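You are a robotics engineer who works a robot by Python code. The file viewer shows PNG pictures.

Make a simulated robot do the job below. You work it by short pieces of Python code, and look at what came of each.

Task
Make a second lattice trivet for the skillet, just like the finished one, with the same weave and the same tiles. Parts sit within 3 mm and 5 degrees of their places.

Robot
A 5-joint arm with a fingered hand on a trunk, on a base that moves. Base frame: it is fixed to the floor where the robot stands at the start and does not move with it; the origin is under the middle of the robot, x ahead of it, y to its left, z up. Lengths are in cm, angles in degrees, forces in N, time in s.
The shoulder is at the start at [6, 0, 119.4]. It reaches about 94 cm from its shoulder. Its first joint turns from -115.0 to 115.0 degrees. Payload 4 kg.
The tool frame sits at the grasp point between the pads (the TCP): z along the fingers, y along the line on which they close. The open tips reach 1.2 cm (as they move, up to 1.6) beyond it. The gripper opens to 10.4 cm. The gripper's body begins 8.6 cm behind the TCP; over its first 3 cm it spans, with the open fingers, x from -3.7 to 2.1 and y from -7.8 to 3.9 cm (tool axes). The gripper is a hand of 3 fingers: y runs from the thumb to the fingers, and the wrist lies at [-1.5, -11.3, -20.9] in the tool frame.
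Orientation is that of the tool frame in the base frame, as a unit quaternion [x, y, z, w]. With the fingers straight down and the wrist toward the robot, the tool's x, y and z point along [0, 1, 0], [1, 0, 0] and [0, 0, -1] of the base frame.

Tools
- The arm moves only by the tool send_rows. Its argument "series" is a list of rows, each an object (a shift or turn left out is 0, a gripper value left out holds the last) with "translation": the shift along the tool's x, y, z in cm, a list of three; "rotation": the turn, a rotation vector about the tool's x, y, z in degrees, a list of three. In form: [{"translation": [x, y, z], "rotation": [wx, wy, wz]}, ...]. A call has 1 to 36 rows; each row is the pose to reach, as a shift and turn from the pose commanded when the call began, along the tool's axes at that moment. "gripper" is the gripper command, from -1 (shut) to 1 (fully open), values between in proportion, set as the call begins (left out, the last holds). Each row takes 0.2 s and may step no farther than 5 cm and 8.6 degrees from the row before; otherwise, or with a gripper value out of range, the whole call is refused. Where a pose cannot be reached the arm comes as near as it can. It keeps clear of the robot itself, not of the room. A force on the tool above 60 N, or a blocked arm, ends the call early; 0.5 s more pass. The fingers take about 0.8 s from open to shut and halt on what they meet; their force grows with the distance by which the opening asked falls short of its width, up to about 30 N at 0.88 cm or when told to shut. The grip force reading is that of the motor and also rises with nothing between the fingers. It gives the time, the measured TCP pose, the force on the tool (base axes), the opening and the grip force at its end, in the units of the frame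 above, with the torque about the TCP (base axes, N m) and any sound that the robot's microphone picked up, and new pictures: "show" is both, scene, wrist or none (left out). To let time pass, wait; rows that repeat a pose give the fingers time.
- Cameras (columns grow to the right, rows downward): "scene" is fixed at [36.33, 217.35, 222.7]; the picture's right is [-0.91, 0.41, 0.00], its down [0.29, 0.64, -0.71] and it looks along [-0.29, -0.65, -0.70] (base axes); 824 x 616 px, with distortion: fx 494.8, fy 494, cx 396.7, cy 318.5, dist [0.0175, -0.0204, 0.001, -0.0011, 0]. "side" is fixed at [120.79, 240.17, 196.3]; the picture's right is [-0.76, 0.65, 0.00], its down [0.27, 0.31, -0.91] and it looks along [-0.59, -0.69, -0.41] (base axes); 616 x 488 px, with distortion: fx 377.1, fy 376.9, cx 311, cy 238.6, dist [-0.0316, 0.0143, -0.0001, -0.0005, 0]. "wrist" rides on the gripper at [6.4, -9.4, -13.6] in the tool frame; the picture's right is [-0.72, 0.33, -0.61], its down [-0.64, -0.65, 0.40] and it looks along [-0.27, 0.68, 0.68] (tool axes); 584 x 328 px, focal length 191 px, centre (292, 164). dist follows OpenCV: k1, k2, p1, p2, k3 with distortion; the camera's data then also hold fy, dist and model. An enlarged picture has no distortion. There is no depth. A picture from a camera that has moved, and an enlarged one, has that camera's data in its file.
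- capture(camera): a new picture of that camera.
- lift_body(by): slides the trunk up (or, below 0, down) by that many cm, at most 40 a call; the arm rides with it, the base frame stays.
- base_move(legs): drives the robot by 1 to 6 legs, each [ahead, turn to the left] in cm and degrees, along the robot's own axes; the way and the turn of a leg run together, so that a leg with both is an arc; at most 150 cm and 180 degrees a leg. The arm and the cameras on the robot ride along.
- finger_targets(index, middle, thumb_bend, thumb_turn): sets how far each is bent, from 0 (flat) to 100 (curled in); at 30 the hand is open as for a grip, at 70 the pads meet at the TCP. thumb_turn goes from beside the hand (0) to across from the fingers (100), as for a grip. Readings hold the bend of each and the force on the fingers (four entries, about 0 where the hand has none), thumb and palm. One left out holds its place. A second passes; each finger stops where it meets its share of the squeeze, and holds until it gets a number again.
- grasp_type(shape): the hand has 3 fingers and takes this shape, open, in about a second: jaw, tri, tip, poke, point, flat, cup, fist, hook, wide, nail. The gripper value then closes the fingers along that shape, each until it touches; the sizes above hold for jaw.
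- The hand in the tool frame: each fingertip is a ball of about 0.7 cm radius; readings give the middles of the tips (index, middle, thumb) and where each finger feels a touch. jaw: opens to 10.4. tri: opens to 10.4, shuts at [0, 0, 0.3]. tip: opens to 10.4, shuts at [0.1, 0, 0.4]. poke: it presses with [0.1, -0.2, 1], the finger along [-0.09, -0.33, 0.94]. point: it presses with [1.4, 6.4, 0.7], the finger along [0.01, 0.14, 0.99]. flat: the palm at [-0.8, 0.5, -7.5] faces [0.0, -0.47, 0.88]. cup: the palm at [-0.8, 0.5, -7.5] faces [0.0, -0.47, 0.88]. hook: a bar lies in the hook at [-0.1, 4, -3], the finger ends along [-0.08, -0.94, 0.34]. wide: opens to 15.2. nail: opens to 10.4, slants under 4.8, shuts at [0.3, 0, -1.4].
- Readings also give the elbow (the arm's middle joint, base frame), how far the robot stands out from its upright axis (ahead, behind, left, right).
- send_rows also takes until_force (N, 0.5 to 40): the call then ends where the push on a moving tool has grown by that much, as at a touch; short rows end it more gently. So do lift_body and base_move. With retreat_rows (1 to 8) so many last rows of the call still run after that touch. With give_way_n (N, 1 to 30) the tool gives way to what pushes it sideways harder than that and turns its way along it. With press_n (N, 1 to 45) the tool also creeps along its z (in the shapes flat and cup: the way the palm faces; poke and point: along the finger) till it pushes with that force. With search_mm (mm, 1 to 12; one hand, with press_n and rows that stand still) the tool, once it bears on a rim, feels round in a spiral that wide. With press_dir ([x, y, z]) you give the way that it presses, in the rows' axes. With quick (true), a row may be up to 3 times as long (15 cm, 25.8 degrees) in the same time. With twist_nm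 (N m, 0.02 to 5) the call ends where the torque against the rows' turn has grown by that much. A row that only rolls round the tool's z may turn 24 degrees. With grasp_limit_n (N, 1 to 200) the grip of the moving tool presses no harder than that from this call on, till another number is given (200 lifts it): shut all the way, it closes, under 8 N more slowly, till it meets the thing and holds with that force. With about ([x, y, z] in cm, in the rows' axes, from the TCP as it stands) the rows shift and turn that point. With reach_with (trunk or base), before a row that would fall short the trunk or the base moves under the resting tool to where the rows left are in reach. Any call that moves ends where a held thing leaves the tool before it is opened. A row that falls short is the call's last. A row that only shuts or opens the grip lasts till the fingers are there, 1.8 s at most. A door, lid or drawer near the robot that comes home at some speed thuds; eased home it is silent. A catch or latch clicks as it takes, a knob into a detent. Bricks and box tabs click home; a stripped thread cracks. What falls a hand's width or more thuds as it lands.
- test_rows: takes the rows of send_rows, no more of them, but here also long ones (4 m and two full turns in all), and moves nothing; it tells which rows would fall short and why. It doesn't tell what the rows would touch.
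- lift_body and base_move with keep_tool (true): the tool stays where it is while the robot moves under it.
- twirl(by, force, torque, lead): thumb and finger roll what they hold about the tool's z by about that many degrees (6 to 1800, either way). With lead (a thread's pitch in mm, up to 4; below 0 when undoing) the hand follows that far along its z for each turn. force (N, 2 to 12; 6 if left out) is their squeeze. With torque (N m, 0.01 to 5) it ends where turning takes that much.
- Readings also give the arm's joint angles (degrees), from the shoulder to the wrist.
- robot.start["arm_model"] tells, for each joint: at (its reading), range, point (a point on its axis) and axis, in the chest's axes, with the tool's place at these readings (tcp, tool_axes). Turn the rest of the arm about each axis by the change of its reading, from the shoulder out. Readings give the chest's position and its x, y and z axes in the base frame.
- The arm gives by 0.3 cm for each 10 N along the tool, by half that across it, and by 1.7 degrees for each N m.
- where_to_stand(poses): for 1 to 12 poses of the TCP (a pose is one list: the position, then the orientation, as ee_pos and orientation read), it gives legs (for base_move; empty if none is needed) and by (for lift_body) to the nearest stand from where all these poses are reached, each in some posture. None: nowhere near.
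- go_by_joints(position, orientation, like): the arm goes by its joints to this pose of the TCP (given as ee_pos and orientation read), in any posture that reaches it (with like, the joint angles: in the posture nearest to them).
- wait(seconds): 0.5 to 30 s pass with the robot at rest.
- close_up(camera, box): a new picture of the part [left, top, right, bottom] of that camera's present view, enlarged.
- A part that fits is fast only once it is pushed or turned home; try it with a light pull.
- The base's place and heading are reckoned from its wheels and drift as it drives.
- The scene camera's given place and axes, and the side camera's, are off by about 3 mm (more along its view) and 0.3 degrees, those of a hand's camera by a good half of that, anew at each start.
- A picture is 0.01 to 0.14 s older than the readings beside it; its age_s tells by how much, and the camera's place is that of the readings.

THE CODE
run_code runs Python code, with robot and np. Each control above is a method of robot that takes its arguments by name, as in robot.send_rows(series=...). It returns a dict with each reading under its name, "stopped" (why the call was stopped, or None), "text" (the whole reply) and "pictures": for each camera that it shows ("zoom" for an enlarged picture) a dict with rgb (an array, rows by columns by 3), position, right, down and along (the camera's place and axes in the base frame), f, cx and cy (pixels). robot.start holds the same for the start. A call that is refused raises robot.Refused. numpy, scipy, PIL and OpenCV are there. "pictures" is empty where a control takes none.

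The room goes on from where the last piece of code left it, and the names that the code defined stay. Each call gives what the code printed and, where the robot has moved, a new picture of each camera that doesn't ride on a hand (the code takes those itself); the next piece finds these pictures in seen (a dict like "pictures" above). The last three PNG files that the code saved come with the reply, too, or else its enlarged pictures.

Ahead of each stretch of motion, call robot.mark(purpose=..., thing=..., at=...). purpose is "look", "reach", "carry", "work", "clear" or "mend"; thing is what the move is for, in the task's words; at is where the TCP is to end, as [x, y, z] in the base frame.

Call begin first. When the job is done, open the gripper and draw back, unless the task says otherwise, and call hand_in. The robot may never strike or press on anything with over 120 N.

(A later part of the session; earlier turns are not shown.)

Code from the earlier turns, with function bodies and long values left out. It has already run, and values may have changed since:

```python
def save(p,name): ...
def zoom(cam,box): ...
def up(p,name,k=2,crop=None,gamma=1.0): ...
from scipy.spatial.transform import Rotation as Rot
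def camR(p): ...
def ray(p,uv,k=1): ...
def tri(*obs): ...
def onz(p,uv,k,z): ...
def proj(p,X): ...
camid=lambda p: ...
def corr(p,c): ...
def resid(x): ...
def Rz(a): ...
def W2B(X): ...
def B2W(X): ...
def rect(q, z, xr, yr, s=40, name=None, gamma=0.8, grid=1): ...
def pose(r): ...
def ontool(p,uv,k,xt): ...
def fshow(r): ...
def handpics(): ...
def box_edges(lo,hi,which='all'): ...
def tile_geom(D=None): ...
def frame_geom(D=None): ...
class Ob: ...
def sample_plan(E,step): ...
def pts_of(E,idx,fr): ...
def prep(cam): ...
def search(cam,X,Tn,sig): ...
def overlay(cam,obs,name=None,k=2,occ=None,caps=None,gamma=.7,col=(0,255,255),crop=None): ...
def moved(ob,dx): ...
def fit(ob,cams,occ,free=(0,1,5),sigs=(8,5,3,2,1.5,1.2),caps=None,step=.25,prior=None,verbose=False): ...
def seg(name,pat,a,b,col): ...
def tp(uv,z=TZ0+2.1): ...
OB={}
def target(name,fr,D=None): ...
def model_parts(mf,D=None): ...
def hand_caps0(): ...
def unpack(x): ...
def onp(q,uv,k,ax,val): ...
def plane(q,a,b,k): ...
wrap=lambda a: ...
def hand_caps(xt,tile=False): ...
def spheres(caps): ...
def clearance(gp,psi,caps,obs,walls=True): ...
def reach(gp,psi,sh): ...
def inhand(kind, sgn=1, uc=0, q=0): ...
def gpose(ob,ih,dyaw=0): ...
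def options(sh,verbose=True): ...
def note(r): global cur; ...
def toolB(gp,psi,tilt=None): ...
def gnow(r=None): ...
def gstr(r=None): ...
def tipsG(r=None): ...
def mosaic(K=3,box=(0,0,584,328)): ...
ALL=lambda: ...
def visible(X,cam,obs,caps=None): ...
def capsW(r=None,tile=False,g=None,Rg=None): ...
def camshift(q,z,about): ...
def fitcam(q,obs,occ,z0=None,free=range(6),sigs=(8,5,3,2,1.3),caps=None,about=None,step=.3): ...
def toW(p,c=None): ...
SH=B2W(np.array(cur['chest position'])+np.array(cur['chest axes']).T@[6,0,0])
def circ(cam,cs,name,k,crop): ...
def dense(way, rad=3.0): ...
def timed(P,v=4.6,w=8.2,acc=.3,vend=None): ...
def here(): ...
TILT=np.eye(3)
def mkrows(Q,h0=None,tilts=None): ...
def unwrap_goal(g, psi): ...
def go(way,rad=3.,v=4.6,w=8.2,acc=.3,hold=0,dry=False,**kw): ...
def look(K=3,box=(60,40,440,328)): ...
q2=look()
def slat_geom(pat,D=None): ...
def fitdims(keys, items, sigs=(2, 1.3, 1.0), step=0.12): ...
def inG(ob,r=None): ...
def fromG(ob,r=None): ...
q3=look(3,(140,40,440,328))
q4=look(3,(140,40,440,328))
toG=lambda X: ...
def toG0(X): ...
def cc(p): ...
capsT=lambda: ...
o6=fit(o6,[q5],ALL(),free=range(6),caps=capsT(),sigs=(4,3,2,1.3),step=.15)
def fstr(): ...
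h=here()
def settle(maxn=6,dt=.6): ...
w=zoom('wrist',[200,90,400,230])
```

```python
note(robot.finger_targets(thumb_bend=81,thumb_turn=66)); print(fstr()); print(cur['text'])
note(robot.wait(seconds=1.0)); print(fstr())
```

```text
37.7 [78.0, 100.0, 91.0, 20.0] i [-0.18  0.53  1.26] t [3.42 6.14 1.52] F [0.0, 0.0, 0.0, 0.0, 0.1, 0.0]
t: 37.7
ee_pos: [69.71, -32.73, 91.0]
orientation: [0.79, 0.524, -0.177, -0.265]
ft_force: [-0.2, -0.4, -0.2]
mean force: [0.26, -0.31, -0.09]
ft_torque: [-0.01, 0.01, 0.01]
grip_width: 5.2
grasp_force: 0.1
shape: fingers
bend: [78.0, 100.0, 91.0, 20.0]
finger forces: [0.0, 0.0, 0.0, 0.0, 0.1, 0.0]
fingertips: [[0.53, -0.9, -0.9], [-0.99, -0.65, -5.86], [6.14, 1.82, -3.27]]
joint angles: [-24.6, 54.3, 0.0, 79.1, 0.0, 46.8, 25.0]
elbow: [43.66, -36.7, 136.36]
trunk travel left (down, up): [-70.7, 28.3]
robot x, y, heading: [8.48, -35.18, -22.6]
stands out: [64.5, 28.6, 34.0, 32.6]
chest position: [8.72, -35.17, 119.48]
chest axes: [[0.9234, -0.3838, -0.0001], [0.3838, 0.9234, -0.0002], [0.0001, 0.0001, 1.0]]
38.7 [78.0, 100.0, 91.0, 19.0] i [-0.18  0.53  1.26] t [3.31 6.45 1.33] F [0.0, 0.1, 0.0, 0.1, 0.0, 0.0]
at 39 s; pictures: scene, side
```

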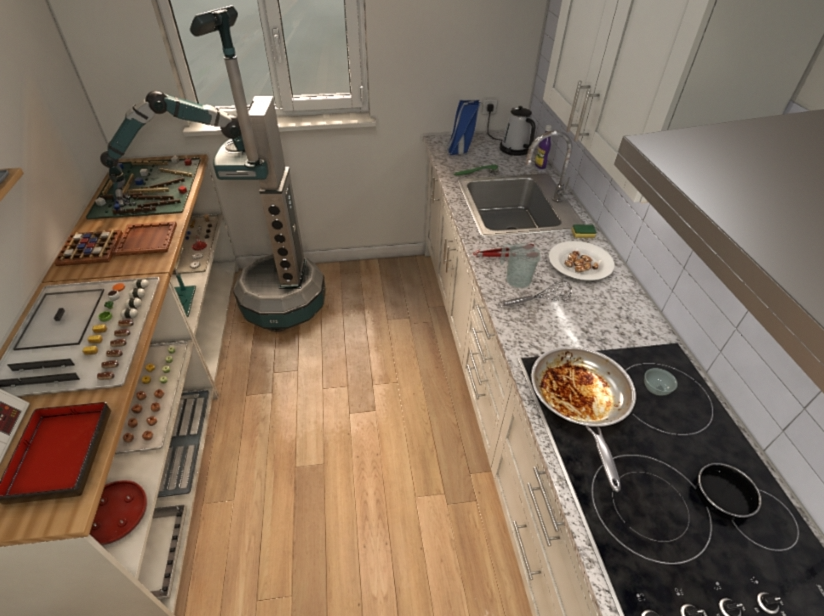

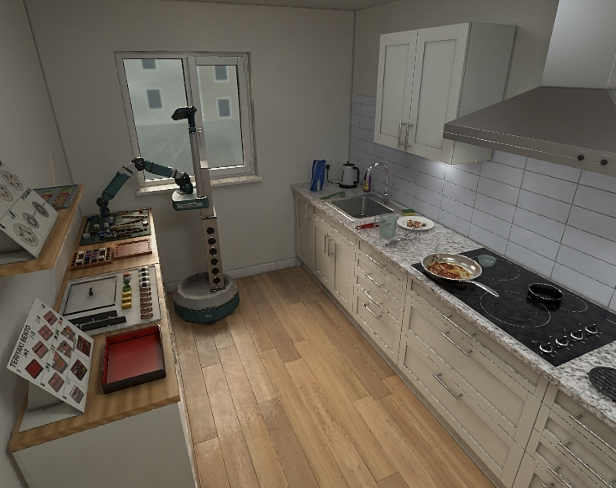

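```python
note(robot.finger_targets(thumb_bend=81,thumb_turn=78)); print(fstr())
note(robot.wait(seconds=1.0)); print(fstr())
```

```text
39.8 [78.0, 100.0, 91.0, 18.0] i [-0.18  0.53  1.26] t [3.27 6.5  1.34] F [0.0, 0.0, 0.1, 0.1, 0.1, 0.1]
40.8 [78.0, 100.0, 89.0, 16.0] i [-0.18  0.53  1.26] t [3.37 6.72 1.52] F [0.0, 0.0, 0.0, 0.1, 0.0, 0.0]
at 41 s; pictures: scene, side
```

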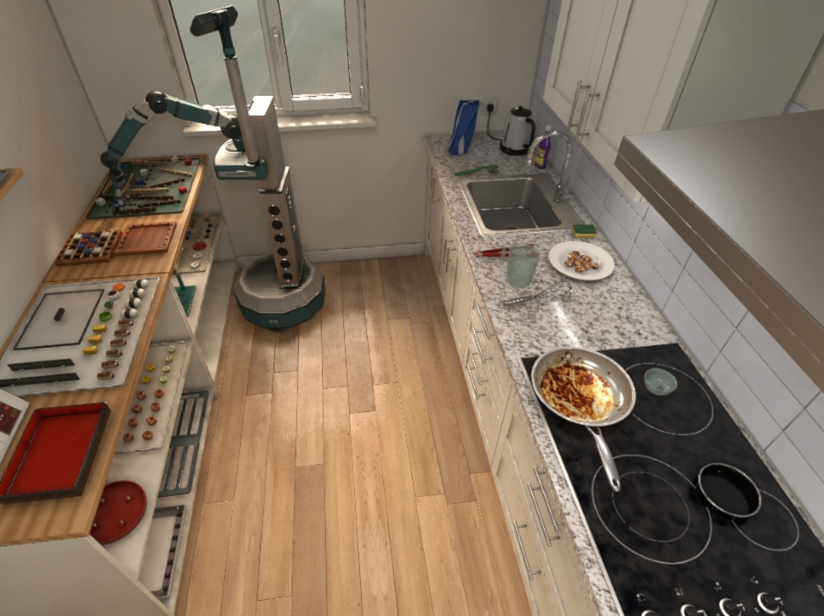

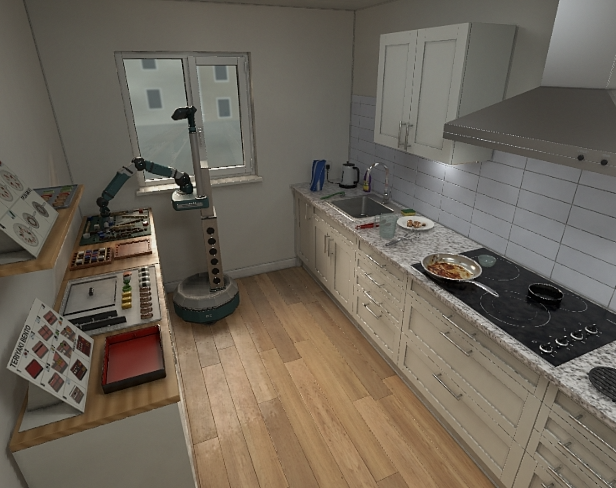

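```python
h=here(); go([h+[0,0,1.0,0]],v=1.5)
note(robot.finger_targets(thumb_bend=68,thumb_turn=70)); print(fstr())
note(robot.wait(seconds=1.0)); print(fstr())
```

```text
t 42.0 G [ 10.78 -27.04   4.1 ] ypr [-7.5   0.16 -0.11] F [0.3, 0.1, 0.2] fing [0.1, 0.0, 0.1, 0.2, 0.1, 0.0] stop None | off [-0.18  0.09  0.02] 0.0
42.9 [78.0, 100.0, 74.0, 19.0] i [-0.18  0.53  1.26] t [2.15 7.4  2.32] F [0.1, 0.0, 0.0, 0.1, 0.0, 0.0]
43.9 [78.0, 100.0, 77.0, 16.0] i [-0.18  0.53  1.26] t [1.54 7.68 2.44] F [0.0, 0.0, 0.0, 0.0, 0.1, 0.0]
at 44 s; pictures: scene, side
```

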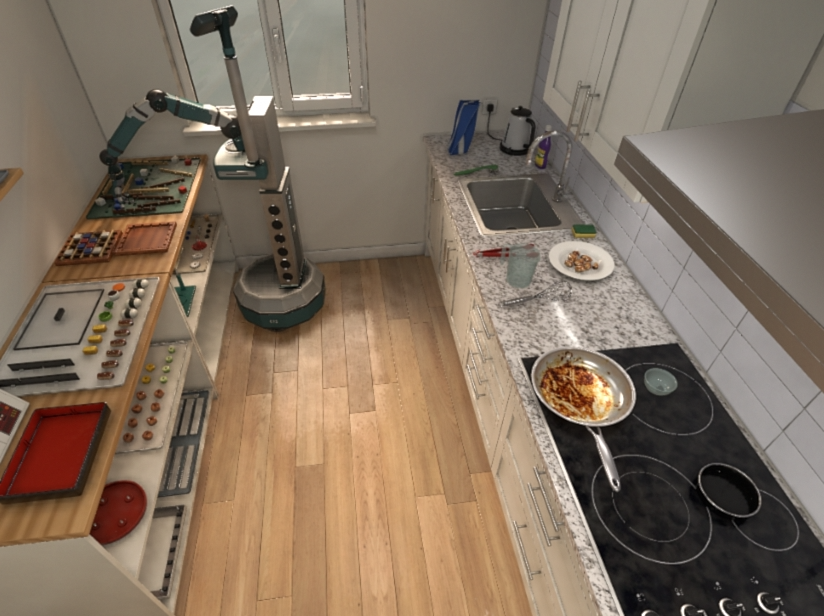

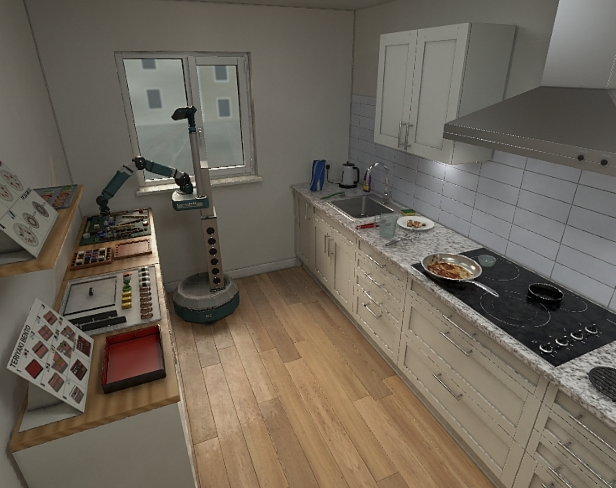

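```python
note(robot.finger_targets(index=73,thumb_bend=78,thumb_turn=62)); print(fstr())
note(robot.wait(seconds=1.0)); print(fstr())
```

```text
45.2 [73.0, 100.0, 85.0, 12.0] i [0.03 0.59 0.03] t [2.96 6.86 1.52] F [0.1, 0.0, 0.0, 0.0, 0.0, 0.1]
46.2 [73.0, 100.0, 84.0, 8.0] i [0.03 0.59 0.03] t [3.22 6.97 1.66] F [0.0, 0.0, 0.0, 0.0, 0.1, 0.1]
at 46 s; pictures: scene, side
```

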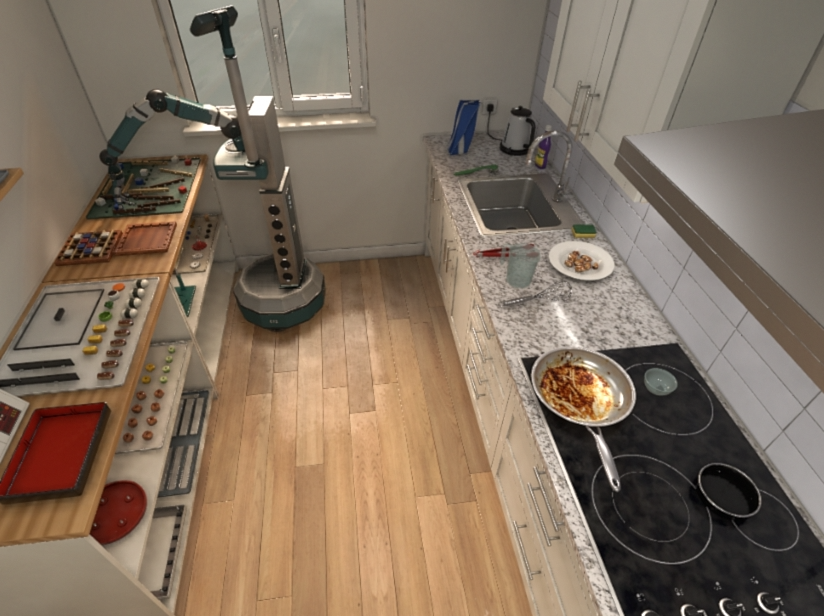

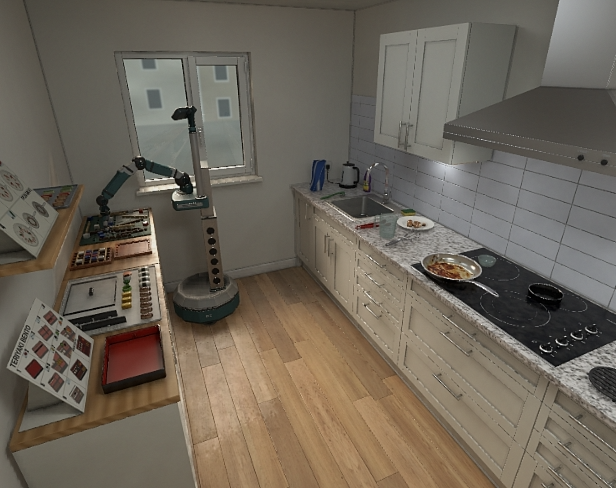

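```python
note(robot.finger_targets(thumb_bend=55,thumb_turn=100)); print(fstr())
note(robot.wait(seconds=1.0)); print(fstr())
```

```text
47.5 [73.0, 100.0, 46.0, 25.0] i [0.03 0.59 0.03] t [1.22 8.65 3.98] F [0.0, 0.1, 0.1, 0.1, 0.0, 0.0]
48.5 [73.0, 100.0, 45.0, 68.0] i [0.03 0.59 0.03] t [-1.84  5.03  2.24] F [0.0, 0.0, 0.1, 0.0, 0.0, 0.0]
at 48 s; pictures: scene, side
```

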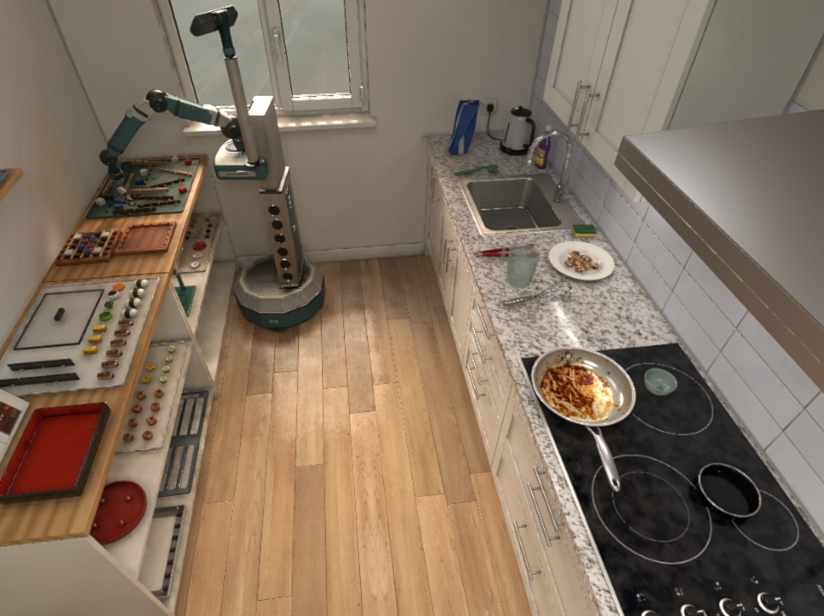

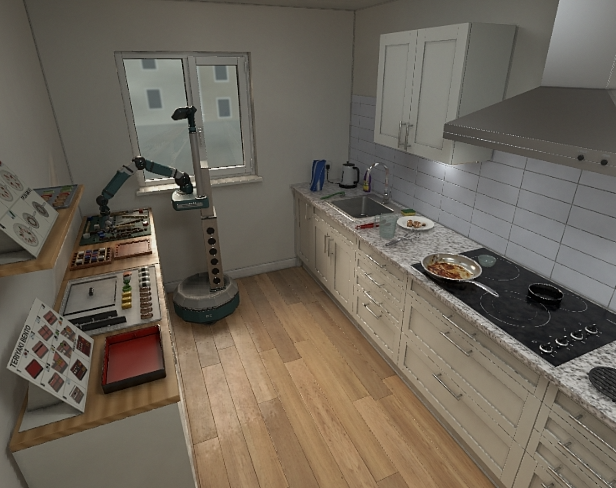

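```python
for i in range(2):
    note(robot.wait(seconds=.7)); print(fstr())
```

```text
49.2 [73.0, 100.0, 55.0, 99.0] i [0.03 0.59 0.03] t [-2.33  0.46  1.42] F [0.0, 0.0, 0.0, 0.0, 0.0, 0.0]
49.9 [73.0, 100.0, 55.0, 100.0] i [0.03 0.59 0.03] t [-2.33 -0.02  1.33] F [0.0, 0.0, 0.0, 0.0, 0.1, 0.1]
at 50 s; pictures: scene, side
```

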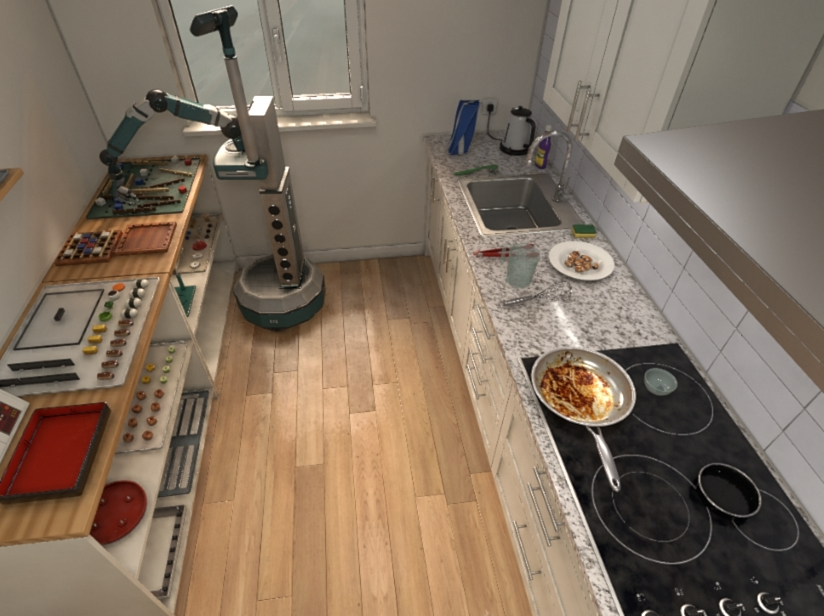

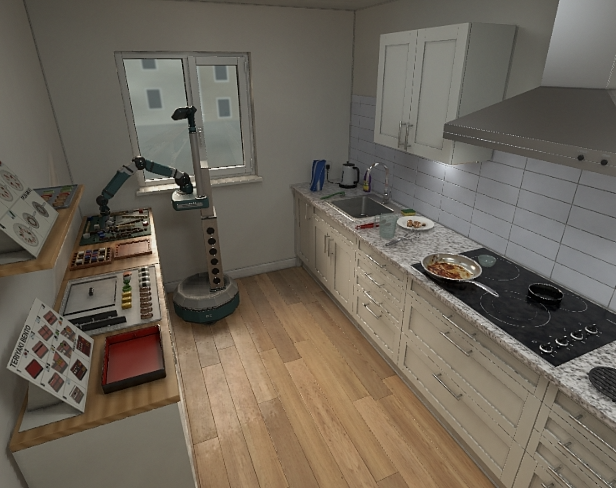

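```python
note(robot.finger_targets(thumb_bend=62,thumb_turn=72)); print(fstr())
note(robot.finger_targets(index=78,thumb_bend=83,thumb_turn=70)); print(fstr())
for i in range(3):
    note(robot.wait(seconds=.7)); print(fstr())
w=zoom('wrist',[200,90,400,230]); up(w,'z1.png',2)
```

```text
51.0 [73.0, 100.0, 62.0, 80.0] i [0.03 0.59 0.03] t [-1.6   3.4   1.32] F [0.1, 0.0, 0.1, 0.0, 0.0, 0.0]
51.9 [78.0, 100.0, 85.0, 83.0] i [-0.21  0.49  1.26] t [1.94 3.2  0.18] F [0.0, 0.0, 0.1, 0.0, 0.1, 0.1]
52.6 [78.0, 100.0, 88.0, 86.0] i [-0.21  0.49  1.26] t [1.74 3.12 0.12] F [0.0, 0.1, 0.1, 0.0, 0.1, 0.0]
53.3 [78.0, 100.0, 88.0, 88.0] i [-0.21  0.49  1.26] t [1.75 2.85 0.1 ] F [0.0, 0.1, 0.0, 0.0, 0.0, 0.0]
54.0 [78.0, 100.0, 89.0, 90.0] i [-0.21  0.49  1.26] t [ 1.75  2.77 -0.1 ] F [0.0, 0.1, 0.0, 0.1, 0.1, 0.1]
at 54 s; pictures: scene, side, z1.png
```

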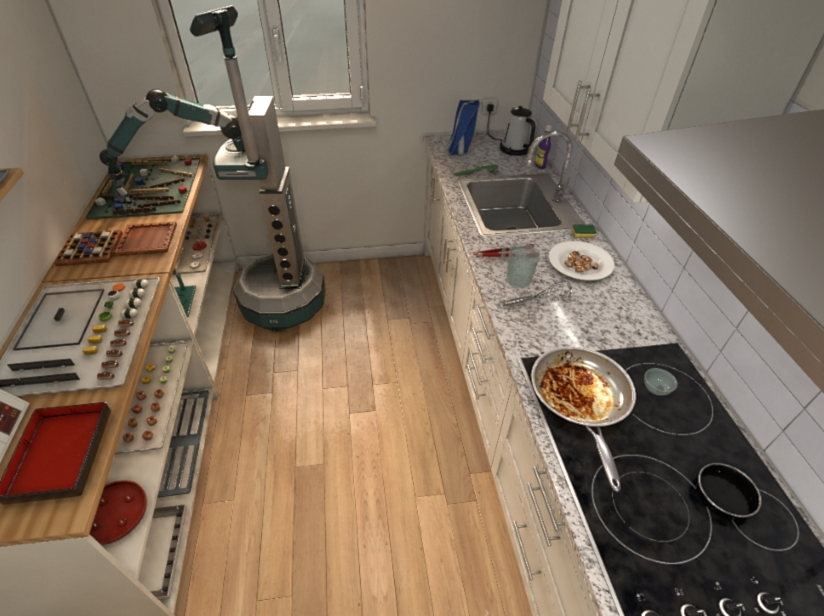

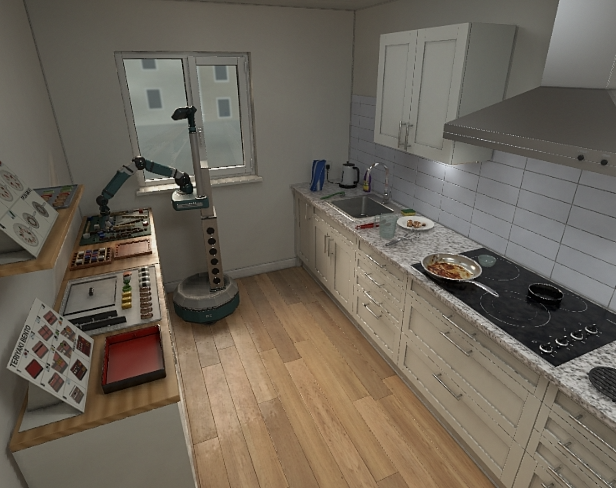

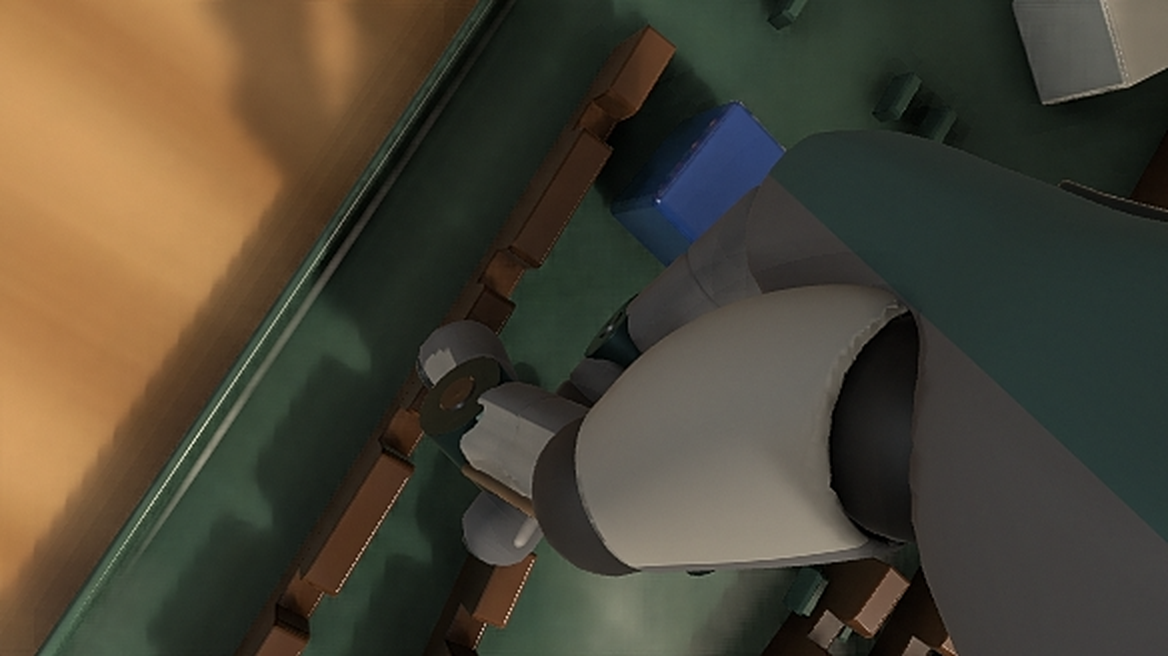

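```python
s4=zoom('scene',[100,180,140,210]); up(s4,'z1.png',1.5,gamma=.6)
d4=zoom('side',[89,209,121,235]); up(d4,'z2.png',2,gamma=.6)
w4=zoom('wrist',[240,140,345,222]); up(w4,'z3.png',2.5,gamma=.6)
```

```text
at 54 s; pictures: z1.png, z2.png, z3.png
```

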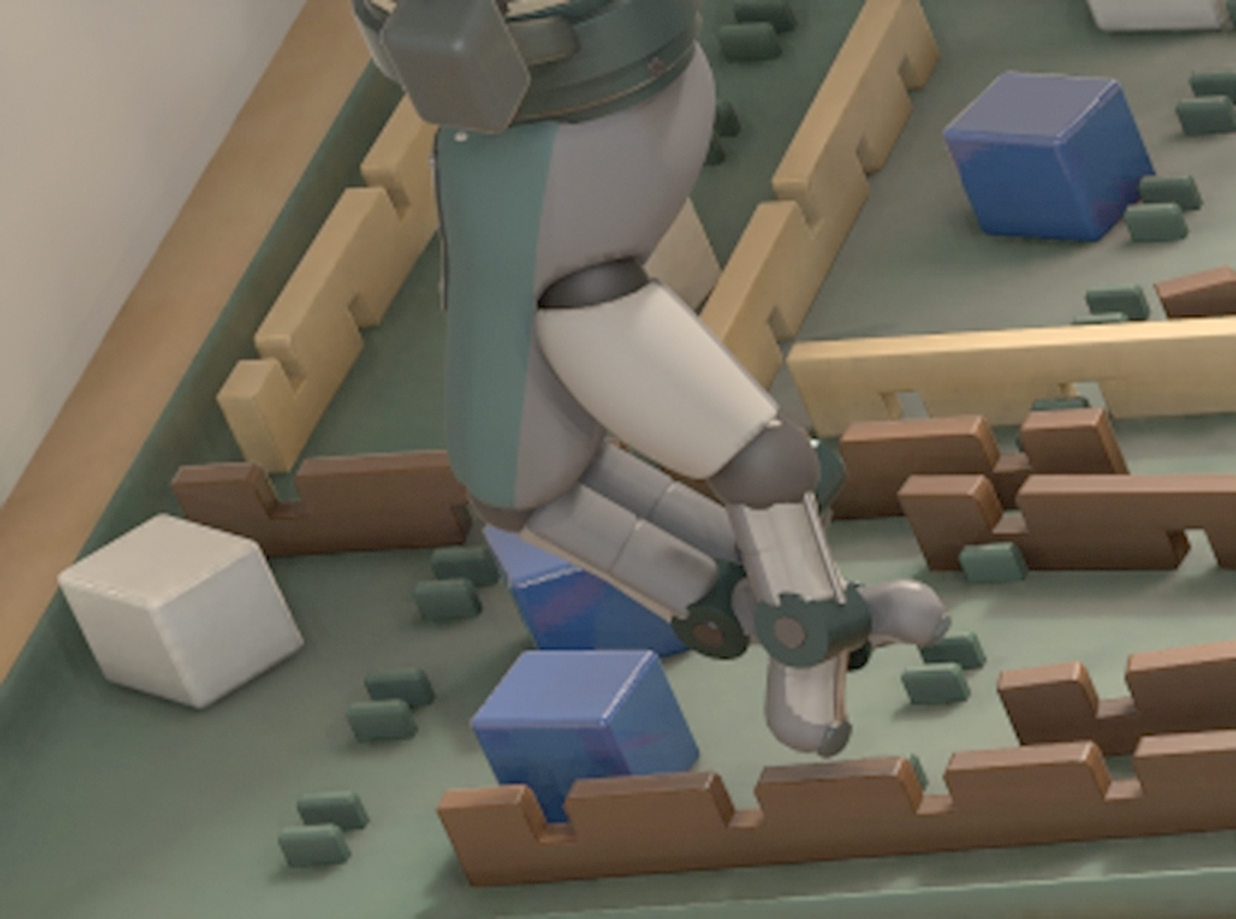

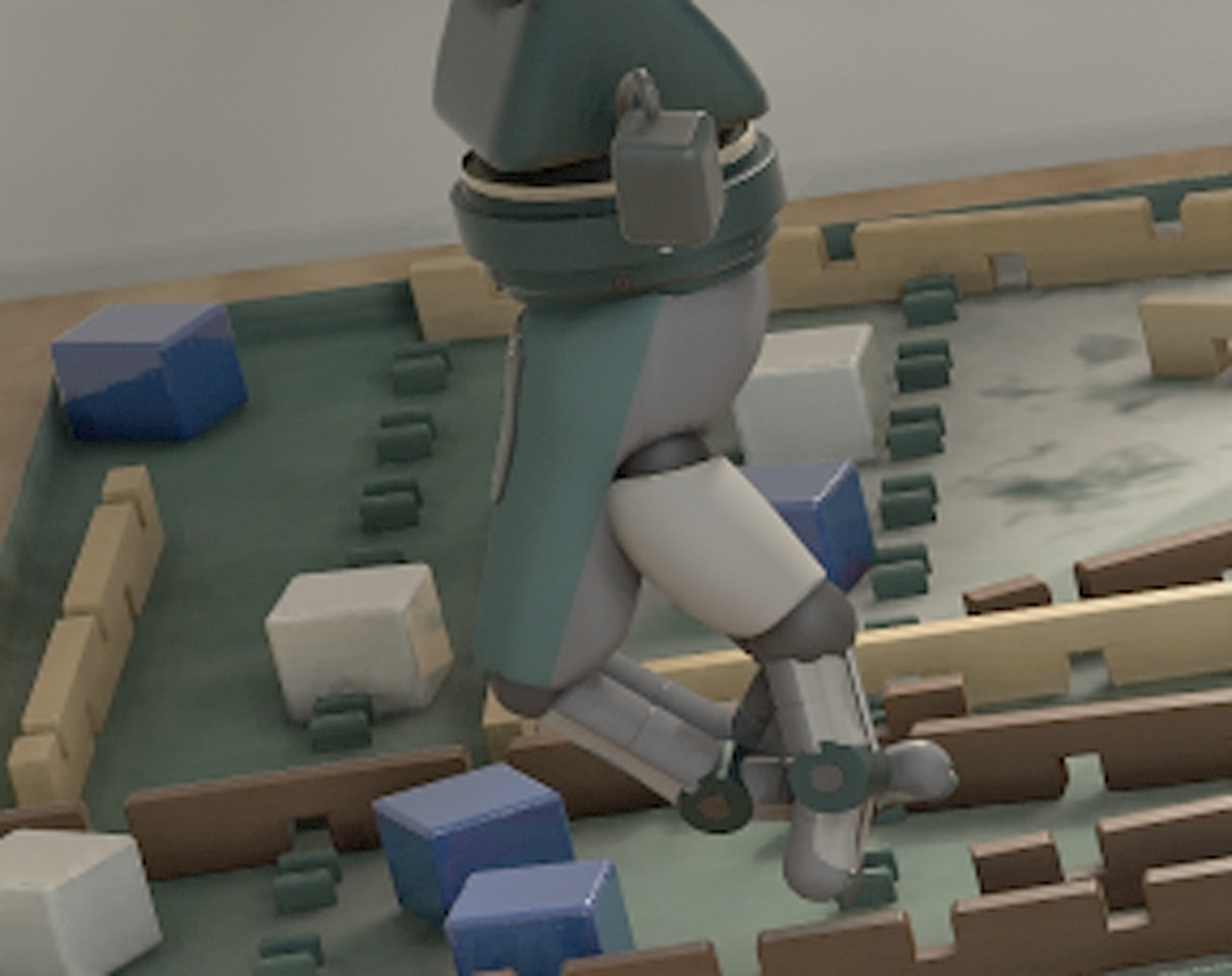

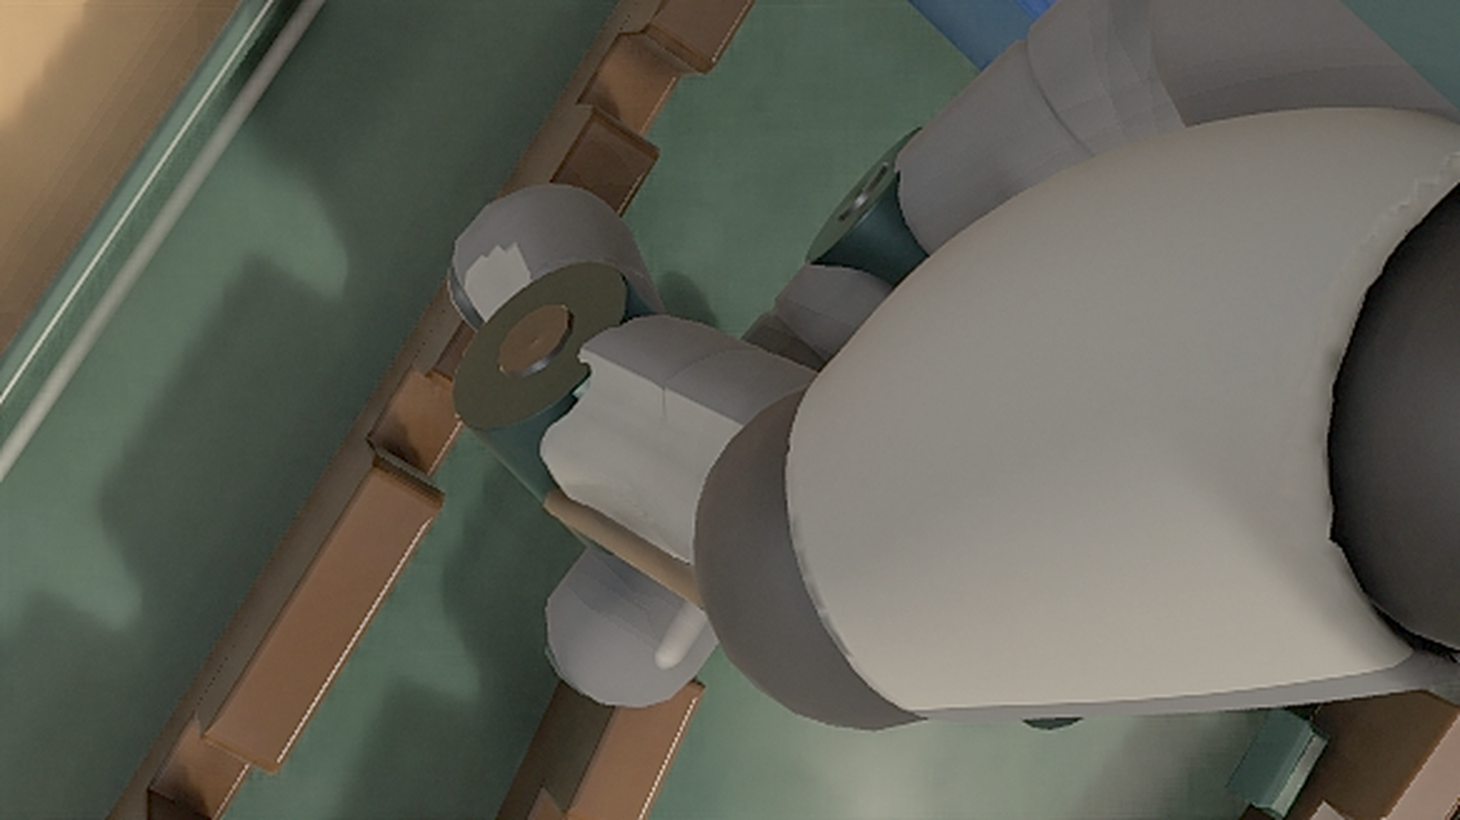

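```python
g,Rg=gnow(); S4,D4_,W4=toW(s4),toW(d4),toW(w4)
for n,a,b,c in (('tIP disc',(789,629),(828,775),(535,340)),('tMCP',(764,465),(803,627),(858,555)),('ttip',(806,713),(823,860),(550,280)),('iPIP disc',(708,633),(714,803),(866,192)),('itip',(912,612),(920,769),(630,625))):
    X,e=tri((S4,a,1.5),(D4_,b,2),(W4,c,2.5)); print(n,toG(X),e)
```

```text
tIP disc [1.31 2.9  2.11] [0.01 0.05 0.05]
tMCP [1.5  0.98 5.01] [0.03 0.02 0.04]
ttip [ 1.89  2.65 -0.07] [0.06 0.06 0.04]
iPIP disc [4.16 1.25 1.08] [0.04 0.05 0.05]
itip [0.01 0.41 1.04] [0.03 0.05 0.06]
at 54 s; pictures: none, as the robot has not moved
```

```python
OB['D4']=o6.copy(); OB['D4'].R=Rz(o6.yaw()); OB['D4'].t[2]=.33
g,psi=gpose(OB['D4'],(np.array([-.75,1.85,-1.0]),184.))
robot.mark(purpose='reach',thing='dark slat 4',at=list(W2B(g)))
note(robot.finger_targets(index=76.5,thumb_bend=78,thumb_turn=62)); print(fstr())
side=Rz(psi)@[0,-.3,0]
go([np.r_[g+side+[0,0,2.0],psi]],v=1.2,hold=3); print(fstr())
q5=look(3,(140,40,440,328)); o7=fit(OB['D4'],[q5],ALL(),free=(0,1,2,5),caps=capsW(),sigs=(4,3,2,1.3),step=.15); print(o7,o7.info); print('in hand',inG(o7))
overlay(q5,[o7],'z3.png',1.2,caps=capsW())
```

```text
55.0 [76.0, 100.0, 83.0, 91.0] i [-0.19  0.48  0.86] t [0.68 2.63 0.11] F [0.0, 0.0, 0.0, 0.0, 0.0, 0.0]
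t 57.0 G [ 11.68 -26.87   3.38] ypr [-3.2   0.01  0.06] F [0.2, -0.2, -0.6] fing [0.0, 0.1, 0.0, 0.0, 0.0, 0.0] stop None | off [-0.08  0.09  0.05] 0.12
57.0 [76.0, 100.0, 83.0, 91.0] i [-0.19  0.48  0.86] t [0.68 2.63 0.11] F [0.0, 0.1, 0.0, 0.0, 0.0, 0.0]
D4 t=[ 11.12 -25.02   0.34] ypr=[-179.1    0.     0. ] {'n': 440, 'of': 450, 'inl': 0.8977272727272727, 'med': 0.376038213179004, 'd': array([0.02, 0.24, 0.01, 0.  , 0.  , 0.22]), 'sd': array([0.01, 0.  , 0.02, 0.03])}
in hand D4 t=[-0.66  1.82 -3.04] ypr=[-175.9     0.      0.06]
at 57 s; pictures: scene, side, z3.png
```

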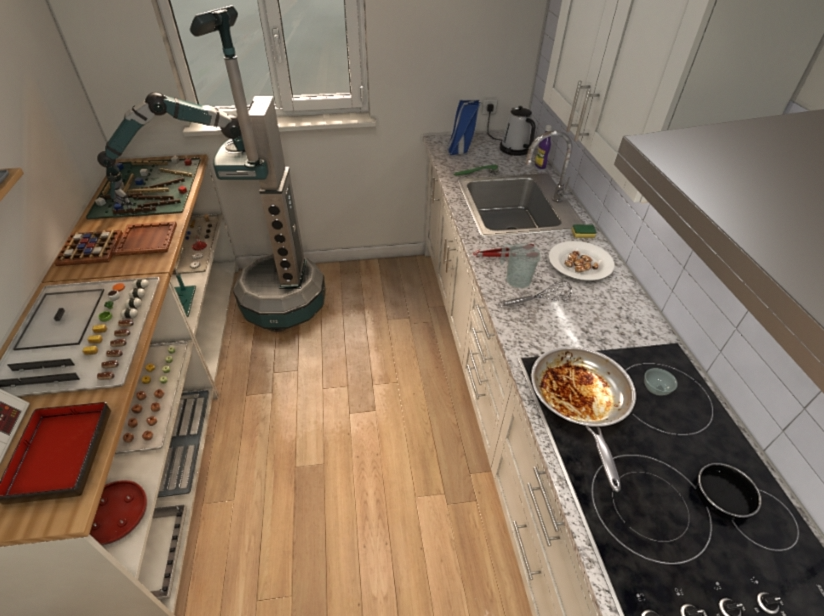

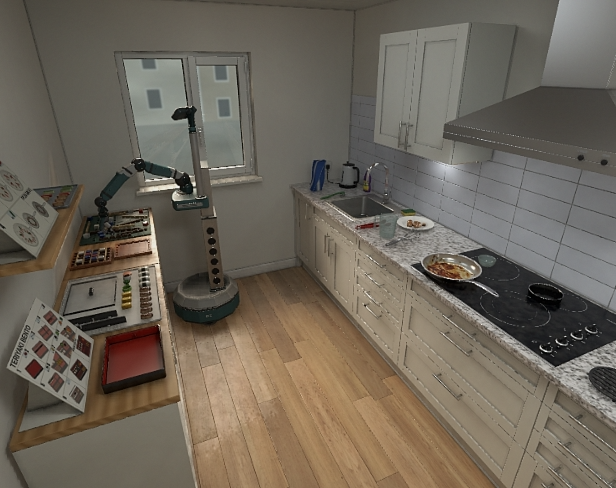

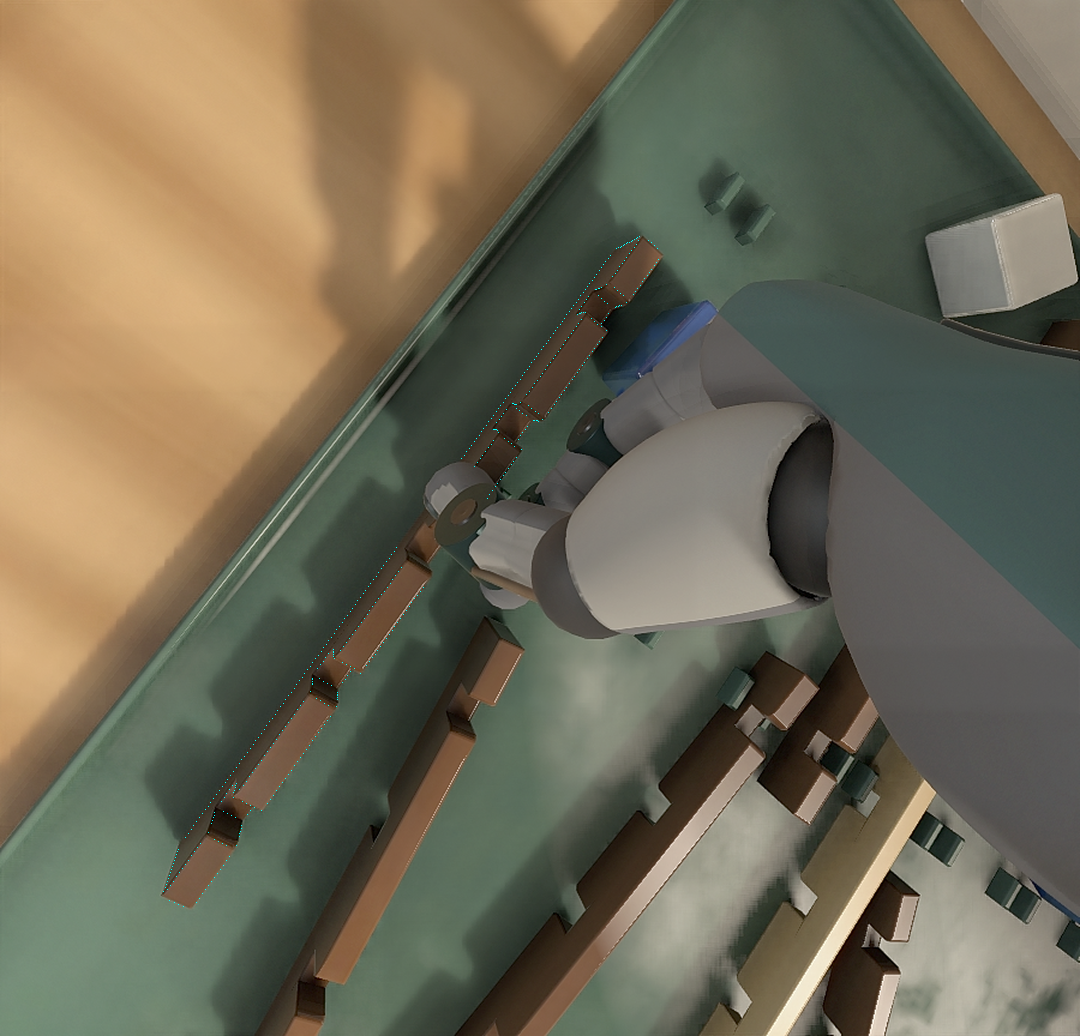

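```python
note(robot.finger_targets(thumb_bend=62,thumb_turn=64)); print(fstr())
for i in range(2):
    note(robot.wait(seconds=.7)); print(fstr())
```

```text
58.2 [76.0, 100.0, 63.0, 75.0] i [-0.19  0.48  0.86] t [-1.53  4.02  1.36] F [0.0, 0.0, 0.1, 0.0, 0.0, 0.0]
58.9 [76.0, 100.0, 45.0, 72.0] i [-0.19  0.48  0.86] t [-1.23  4.65  1.59] F [0.1, 0.2, 0.0, 0.0, 0.1, 0.1]
59.6 [76.0, 100.0, 44.0, 72.0] i [-0.19  0.48  0.86] t [-1.23  4.65  1.59] F [0.1, 0.1, 0.1, 0.0, 0.0, 0.0]
at 60 s; pictures: scene, side
```

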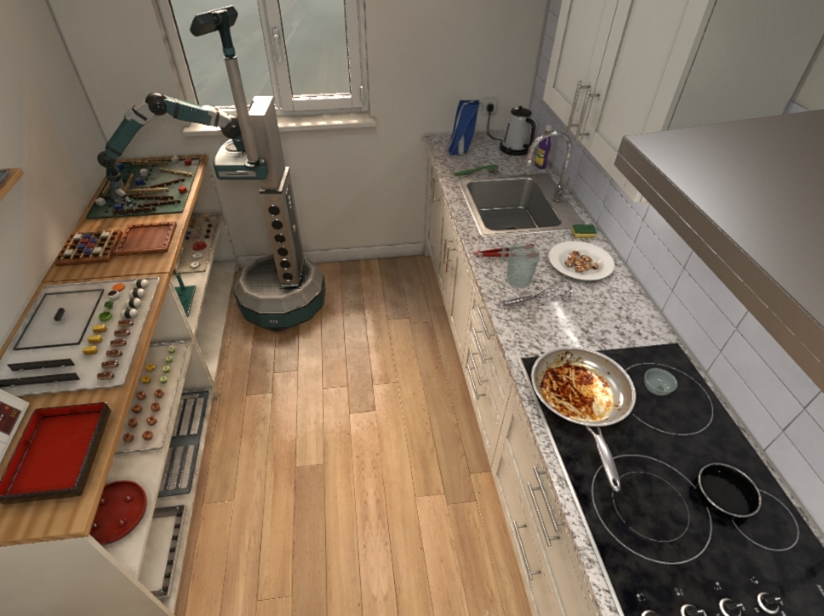

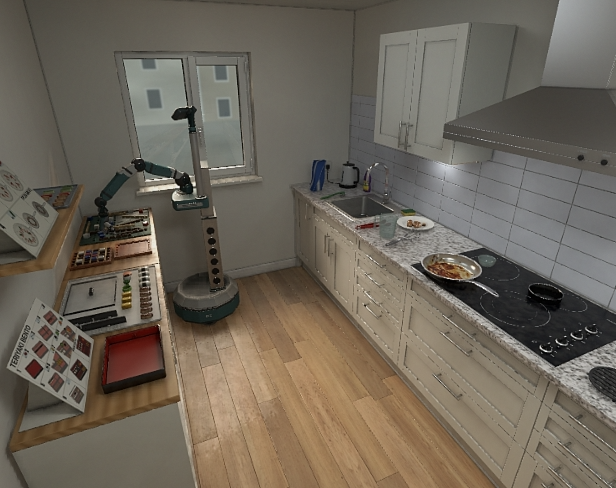

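```python
Ms=[];Ts=[]
for q in (q2,q3,q4,q5):
    g_,Rg_=gnow(q['read']); Ts.append(Rg_.T@(q['position']-g_)); Ms.append(camR(q)@Rg_)
print(np.array(Ts)); u,_,vt=np.linalg.svd(np.mean(Ms,0)); CAM_R=u@vt; CAM_t=np.mean(Ts,0)
print([np.round(Rot.from_matrix(M@CAM_R.T).as_rotvec(degrees=True),2) for M in Ms])
gread=gnow
def gstr(r=None):
    r=r or cur; g,Rg=gread(r)
    return 't %.1f G %s ypr %s F %s fing %s stop %s'%(r['t'],g.round(2),Rot.from_matrix(Rg).as_euler('ZYX',degrees=True).round(2),r['ft_force'],r['finger forces'],r['stopped'])
def hread():
    g,Rg=gread(); Rg=TILT.T@Rg; return np.r_[g,np.degrees(np.arctan2(Rg[1,0],Rg[0,0]))]
CMD=np.array([11.72,-26.92,3.35,-3.26])
def here(): return CMD.copy()
def gnow(r=None): return CMD[:3].copy(),TILT@Rz(CMD[3])
def go(way,rad=3.,v=4.6,w=8.2,acc=.3,hold=0,dry=False,**kw):
    global CMD
    Q=timed(dense([here()]+list(way),rad),v,w,acc); Q=np.r_[Q,np.repeat(Q[-1:],hold,0)]
    rr=[reach(q[:3],q[3],SH[:2]) for q in Q]
    if dry: print(len(Q),'rows; reach',min(r[0] for r in rr),max(r[0] for r in rr)); return Q
    while len(Q):
        part,Q=Q[:36],Q[36:]
        note(robot.send_rows(series=mkrows(part),**kw)); CMD=part[-1].copy()
        if cur['stopped']:
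            hr=hread(); hr[3]=CMD[3]+wrap(hr[3]-CMD[3]); CMD=hr; break
    print(gstr(),'| off',(hread()[:3]-CMD[:3]).round(2),round(wrap(hread()[3]-CMD[3]),2)); return cur
def look(K=3,box=(140,40,440,328)):
    q=mosaic(K,box); g,Rg=gnow(); q['position']=g+Rg@CAM_t; q['right'],q['down'],q['along']=CAM_R@Rg.T; q['hand']=True; q['read']=cur; q['cmd']=CMD.copy(); return q
def capsW(r=None):
    g,Rg=gnow(); T=tipsG(r); t=T[2]+[.12,.12,0]; mcp=np.array([1.2+.25*(t[0]-1),1.5+.5*(t[1]-3),5.5]); ip=t+(mcp-t)*.4+[-.55,.25,0]
    C=[(t,ip,.95),(ip,mcp,1.15),(mcp,np.array([3.6,0,9]),1.5),(T[0],np.array([1.5,.7,.6]),.85),(np.array([1.5,.7,.6]),np.array([4,.9,1.25]),.95)]
    return [(g+Rg@a,g+Rg@b,rad) for a,b,rad in C]
q5=look(); o7=fit(o7,[q5],ALL(),free=(0,1,2,5),caps=capsW(),sigs=(4,3,2,1.3),step=.15); print(o7,o7.info); print('in hand',inG(o7))
g,psi=gpose(o7,(np.array([-.75,1.85,-1.0]),184.)); side=Rz(psi)@[0,-.3,0]
robot.mark(purpose='reach',thing='dark slat 4',at=list(W2B(g)))
go([np.r_[g+side+[0,0,1.2],psi],np.r_[g+side+[0,0,.1],psi],np.r_[g,psi]],rad=.5,v=1.4,hold=1)
q6=look(); o8=fit(o7,[q6],ALL(),free=range(6),caps=capsW(),sigs=(4,3,2,1.3),step=.15); print(o8,o8.info); print('in hand',inG(o8))
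overlay(q6,[o8],'z3.png',1.2,caps=capsW())
```

```text
[[ 0.64  6.36 16.4 ]
 [ 0.87  6.42 16.55]
 [ 0.8   6.4  16.56]
 [ 0.84  6.15 16.48]]
[array([0.09, 0.04, 0.08]), array([0.05, 0.05, 0.01]), array([-0.16, -0.03, -0.16]), array([ 0.02, -0.06,  0.07])]
D4 t=[ 11.13 -24.86   0.33] ypr=[-179.36    0.      0.  ] {'n': 421, 'of': 426, 'inl': 0.8836104513064132, 'med': 0.38584977229820816, 'd': array([-0.01, -0.16, -0.01,  0.  ,  0.  , -0.26]), 'sd': array([0.01, 0.  , 0.02, 0.03])}
in hand D4 t=[-0.71  2.03 -3.02] ypr=[-176.1    0.     0. ]
t 61.2 G [ 11.86 -26.61   1.37] ypr [-3.03 -0.07  0.04] F [-0.2, 0.5, 2.1] fing [2.1, 0.1, 0.1, 0.0, 0.0, 0.0] stop None | off [0.1  0.13 0.04] 0.33
D4 t=[ 11.11 -24.76   0.27] ypr=[-178.45   -0.01   -0.71] {'n': 415, 'of': 420, 'inl': 0.9373493975903614, 'med': 0.26560518127272126, 'd': array([ 0.02, -0.09, -0.06, -0.71, -0.02,  0.91]), 'sd': array([0.01, 0.01, 0.02, 0.17, 0.16, 0.05])}
in hand D4 t=[-0.78  1.95 -1.06] ypr=[-175.09   -0.01   -0.71]
at 61 s; pictures: scene, side, z3.png
```

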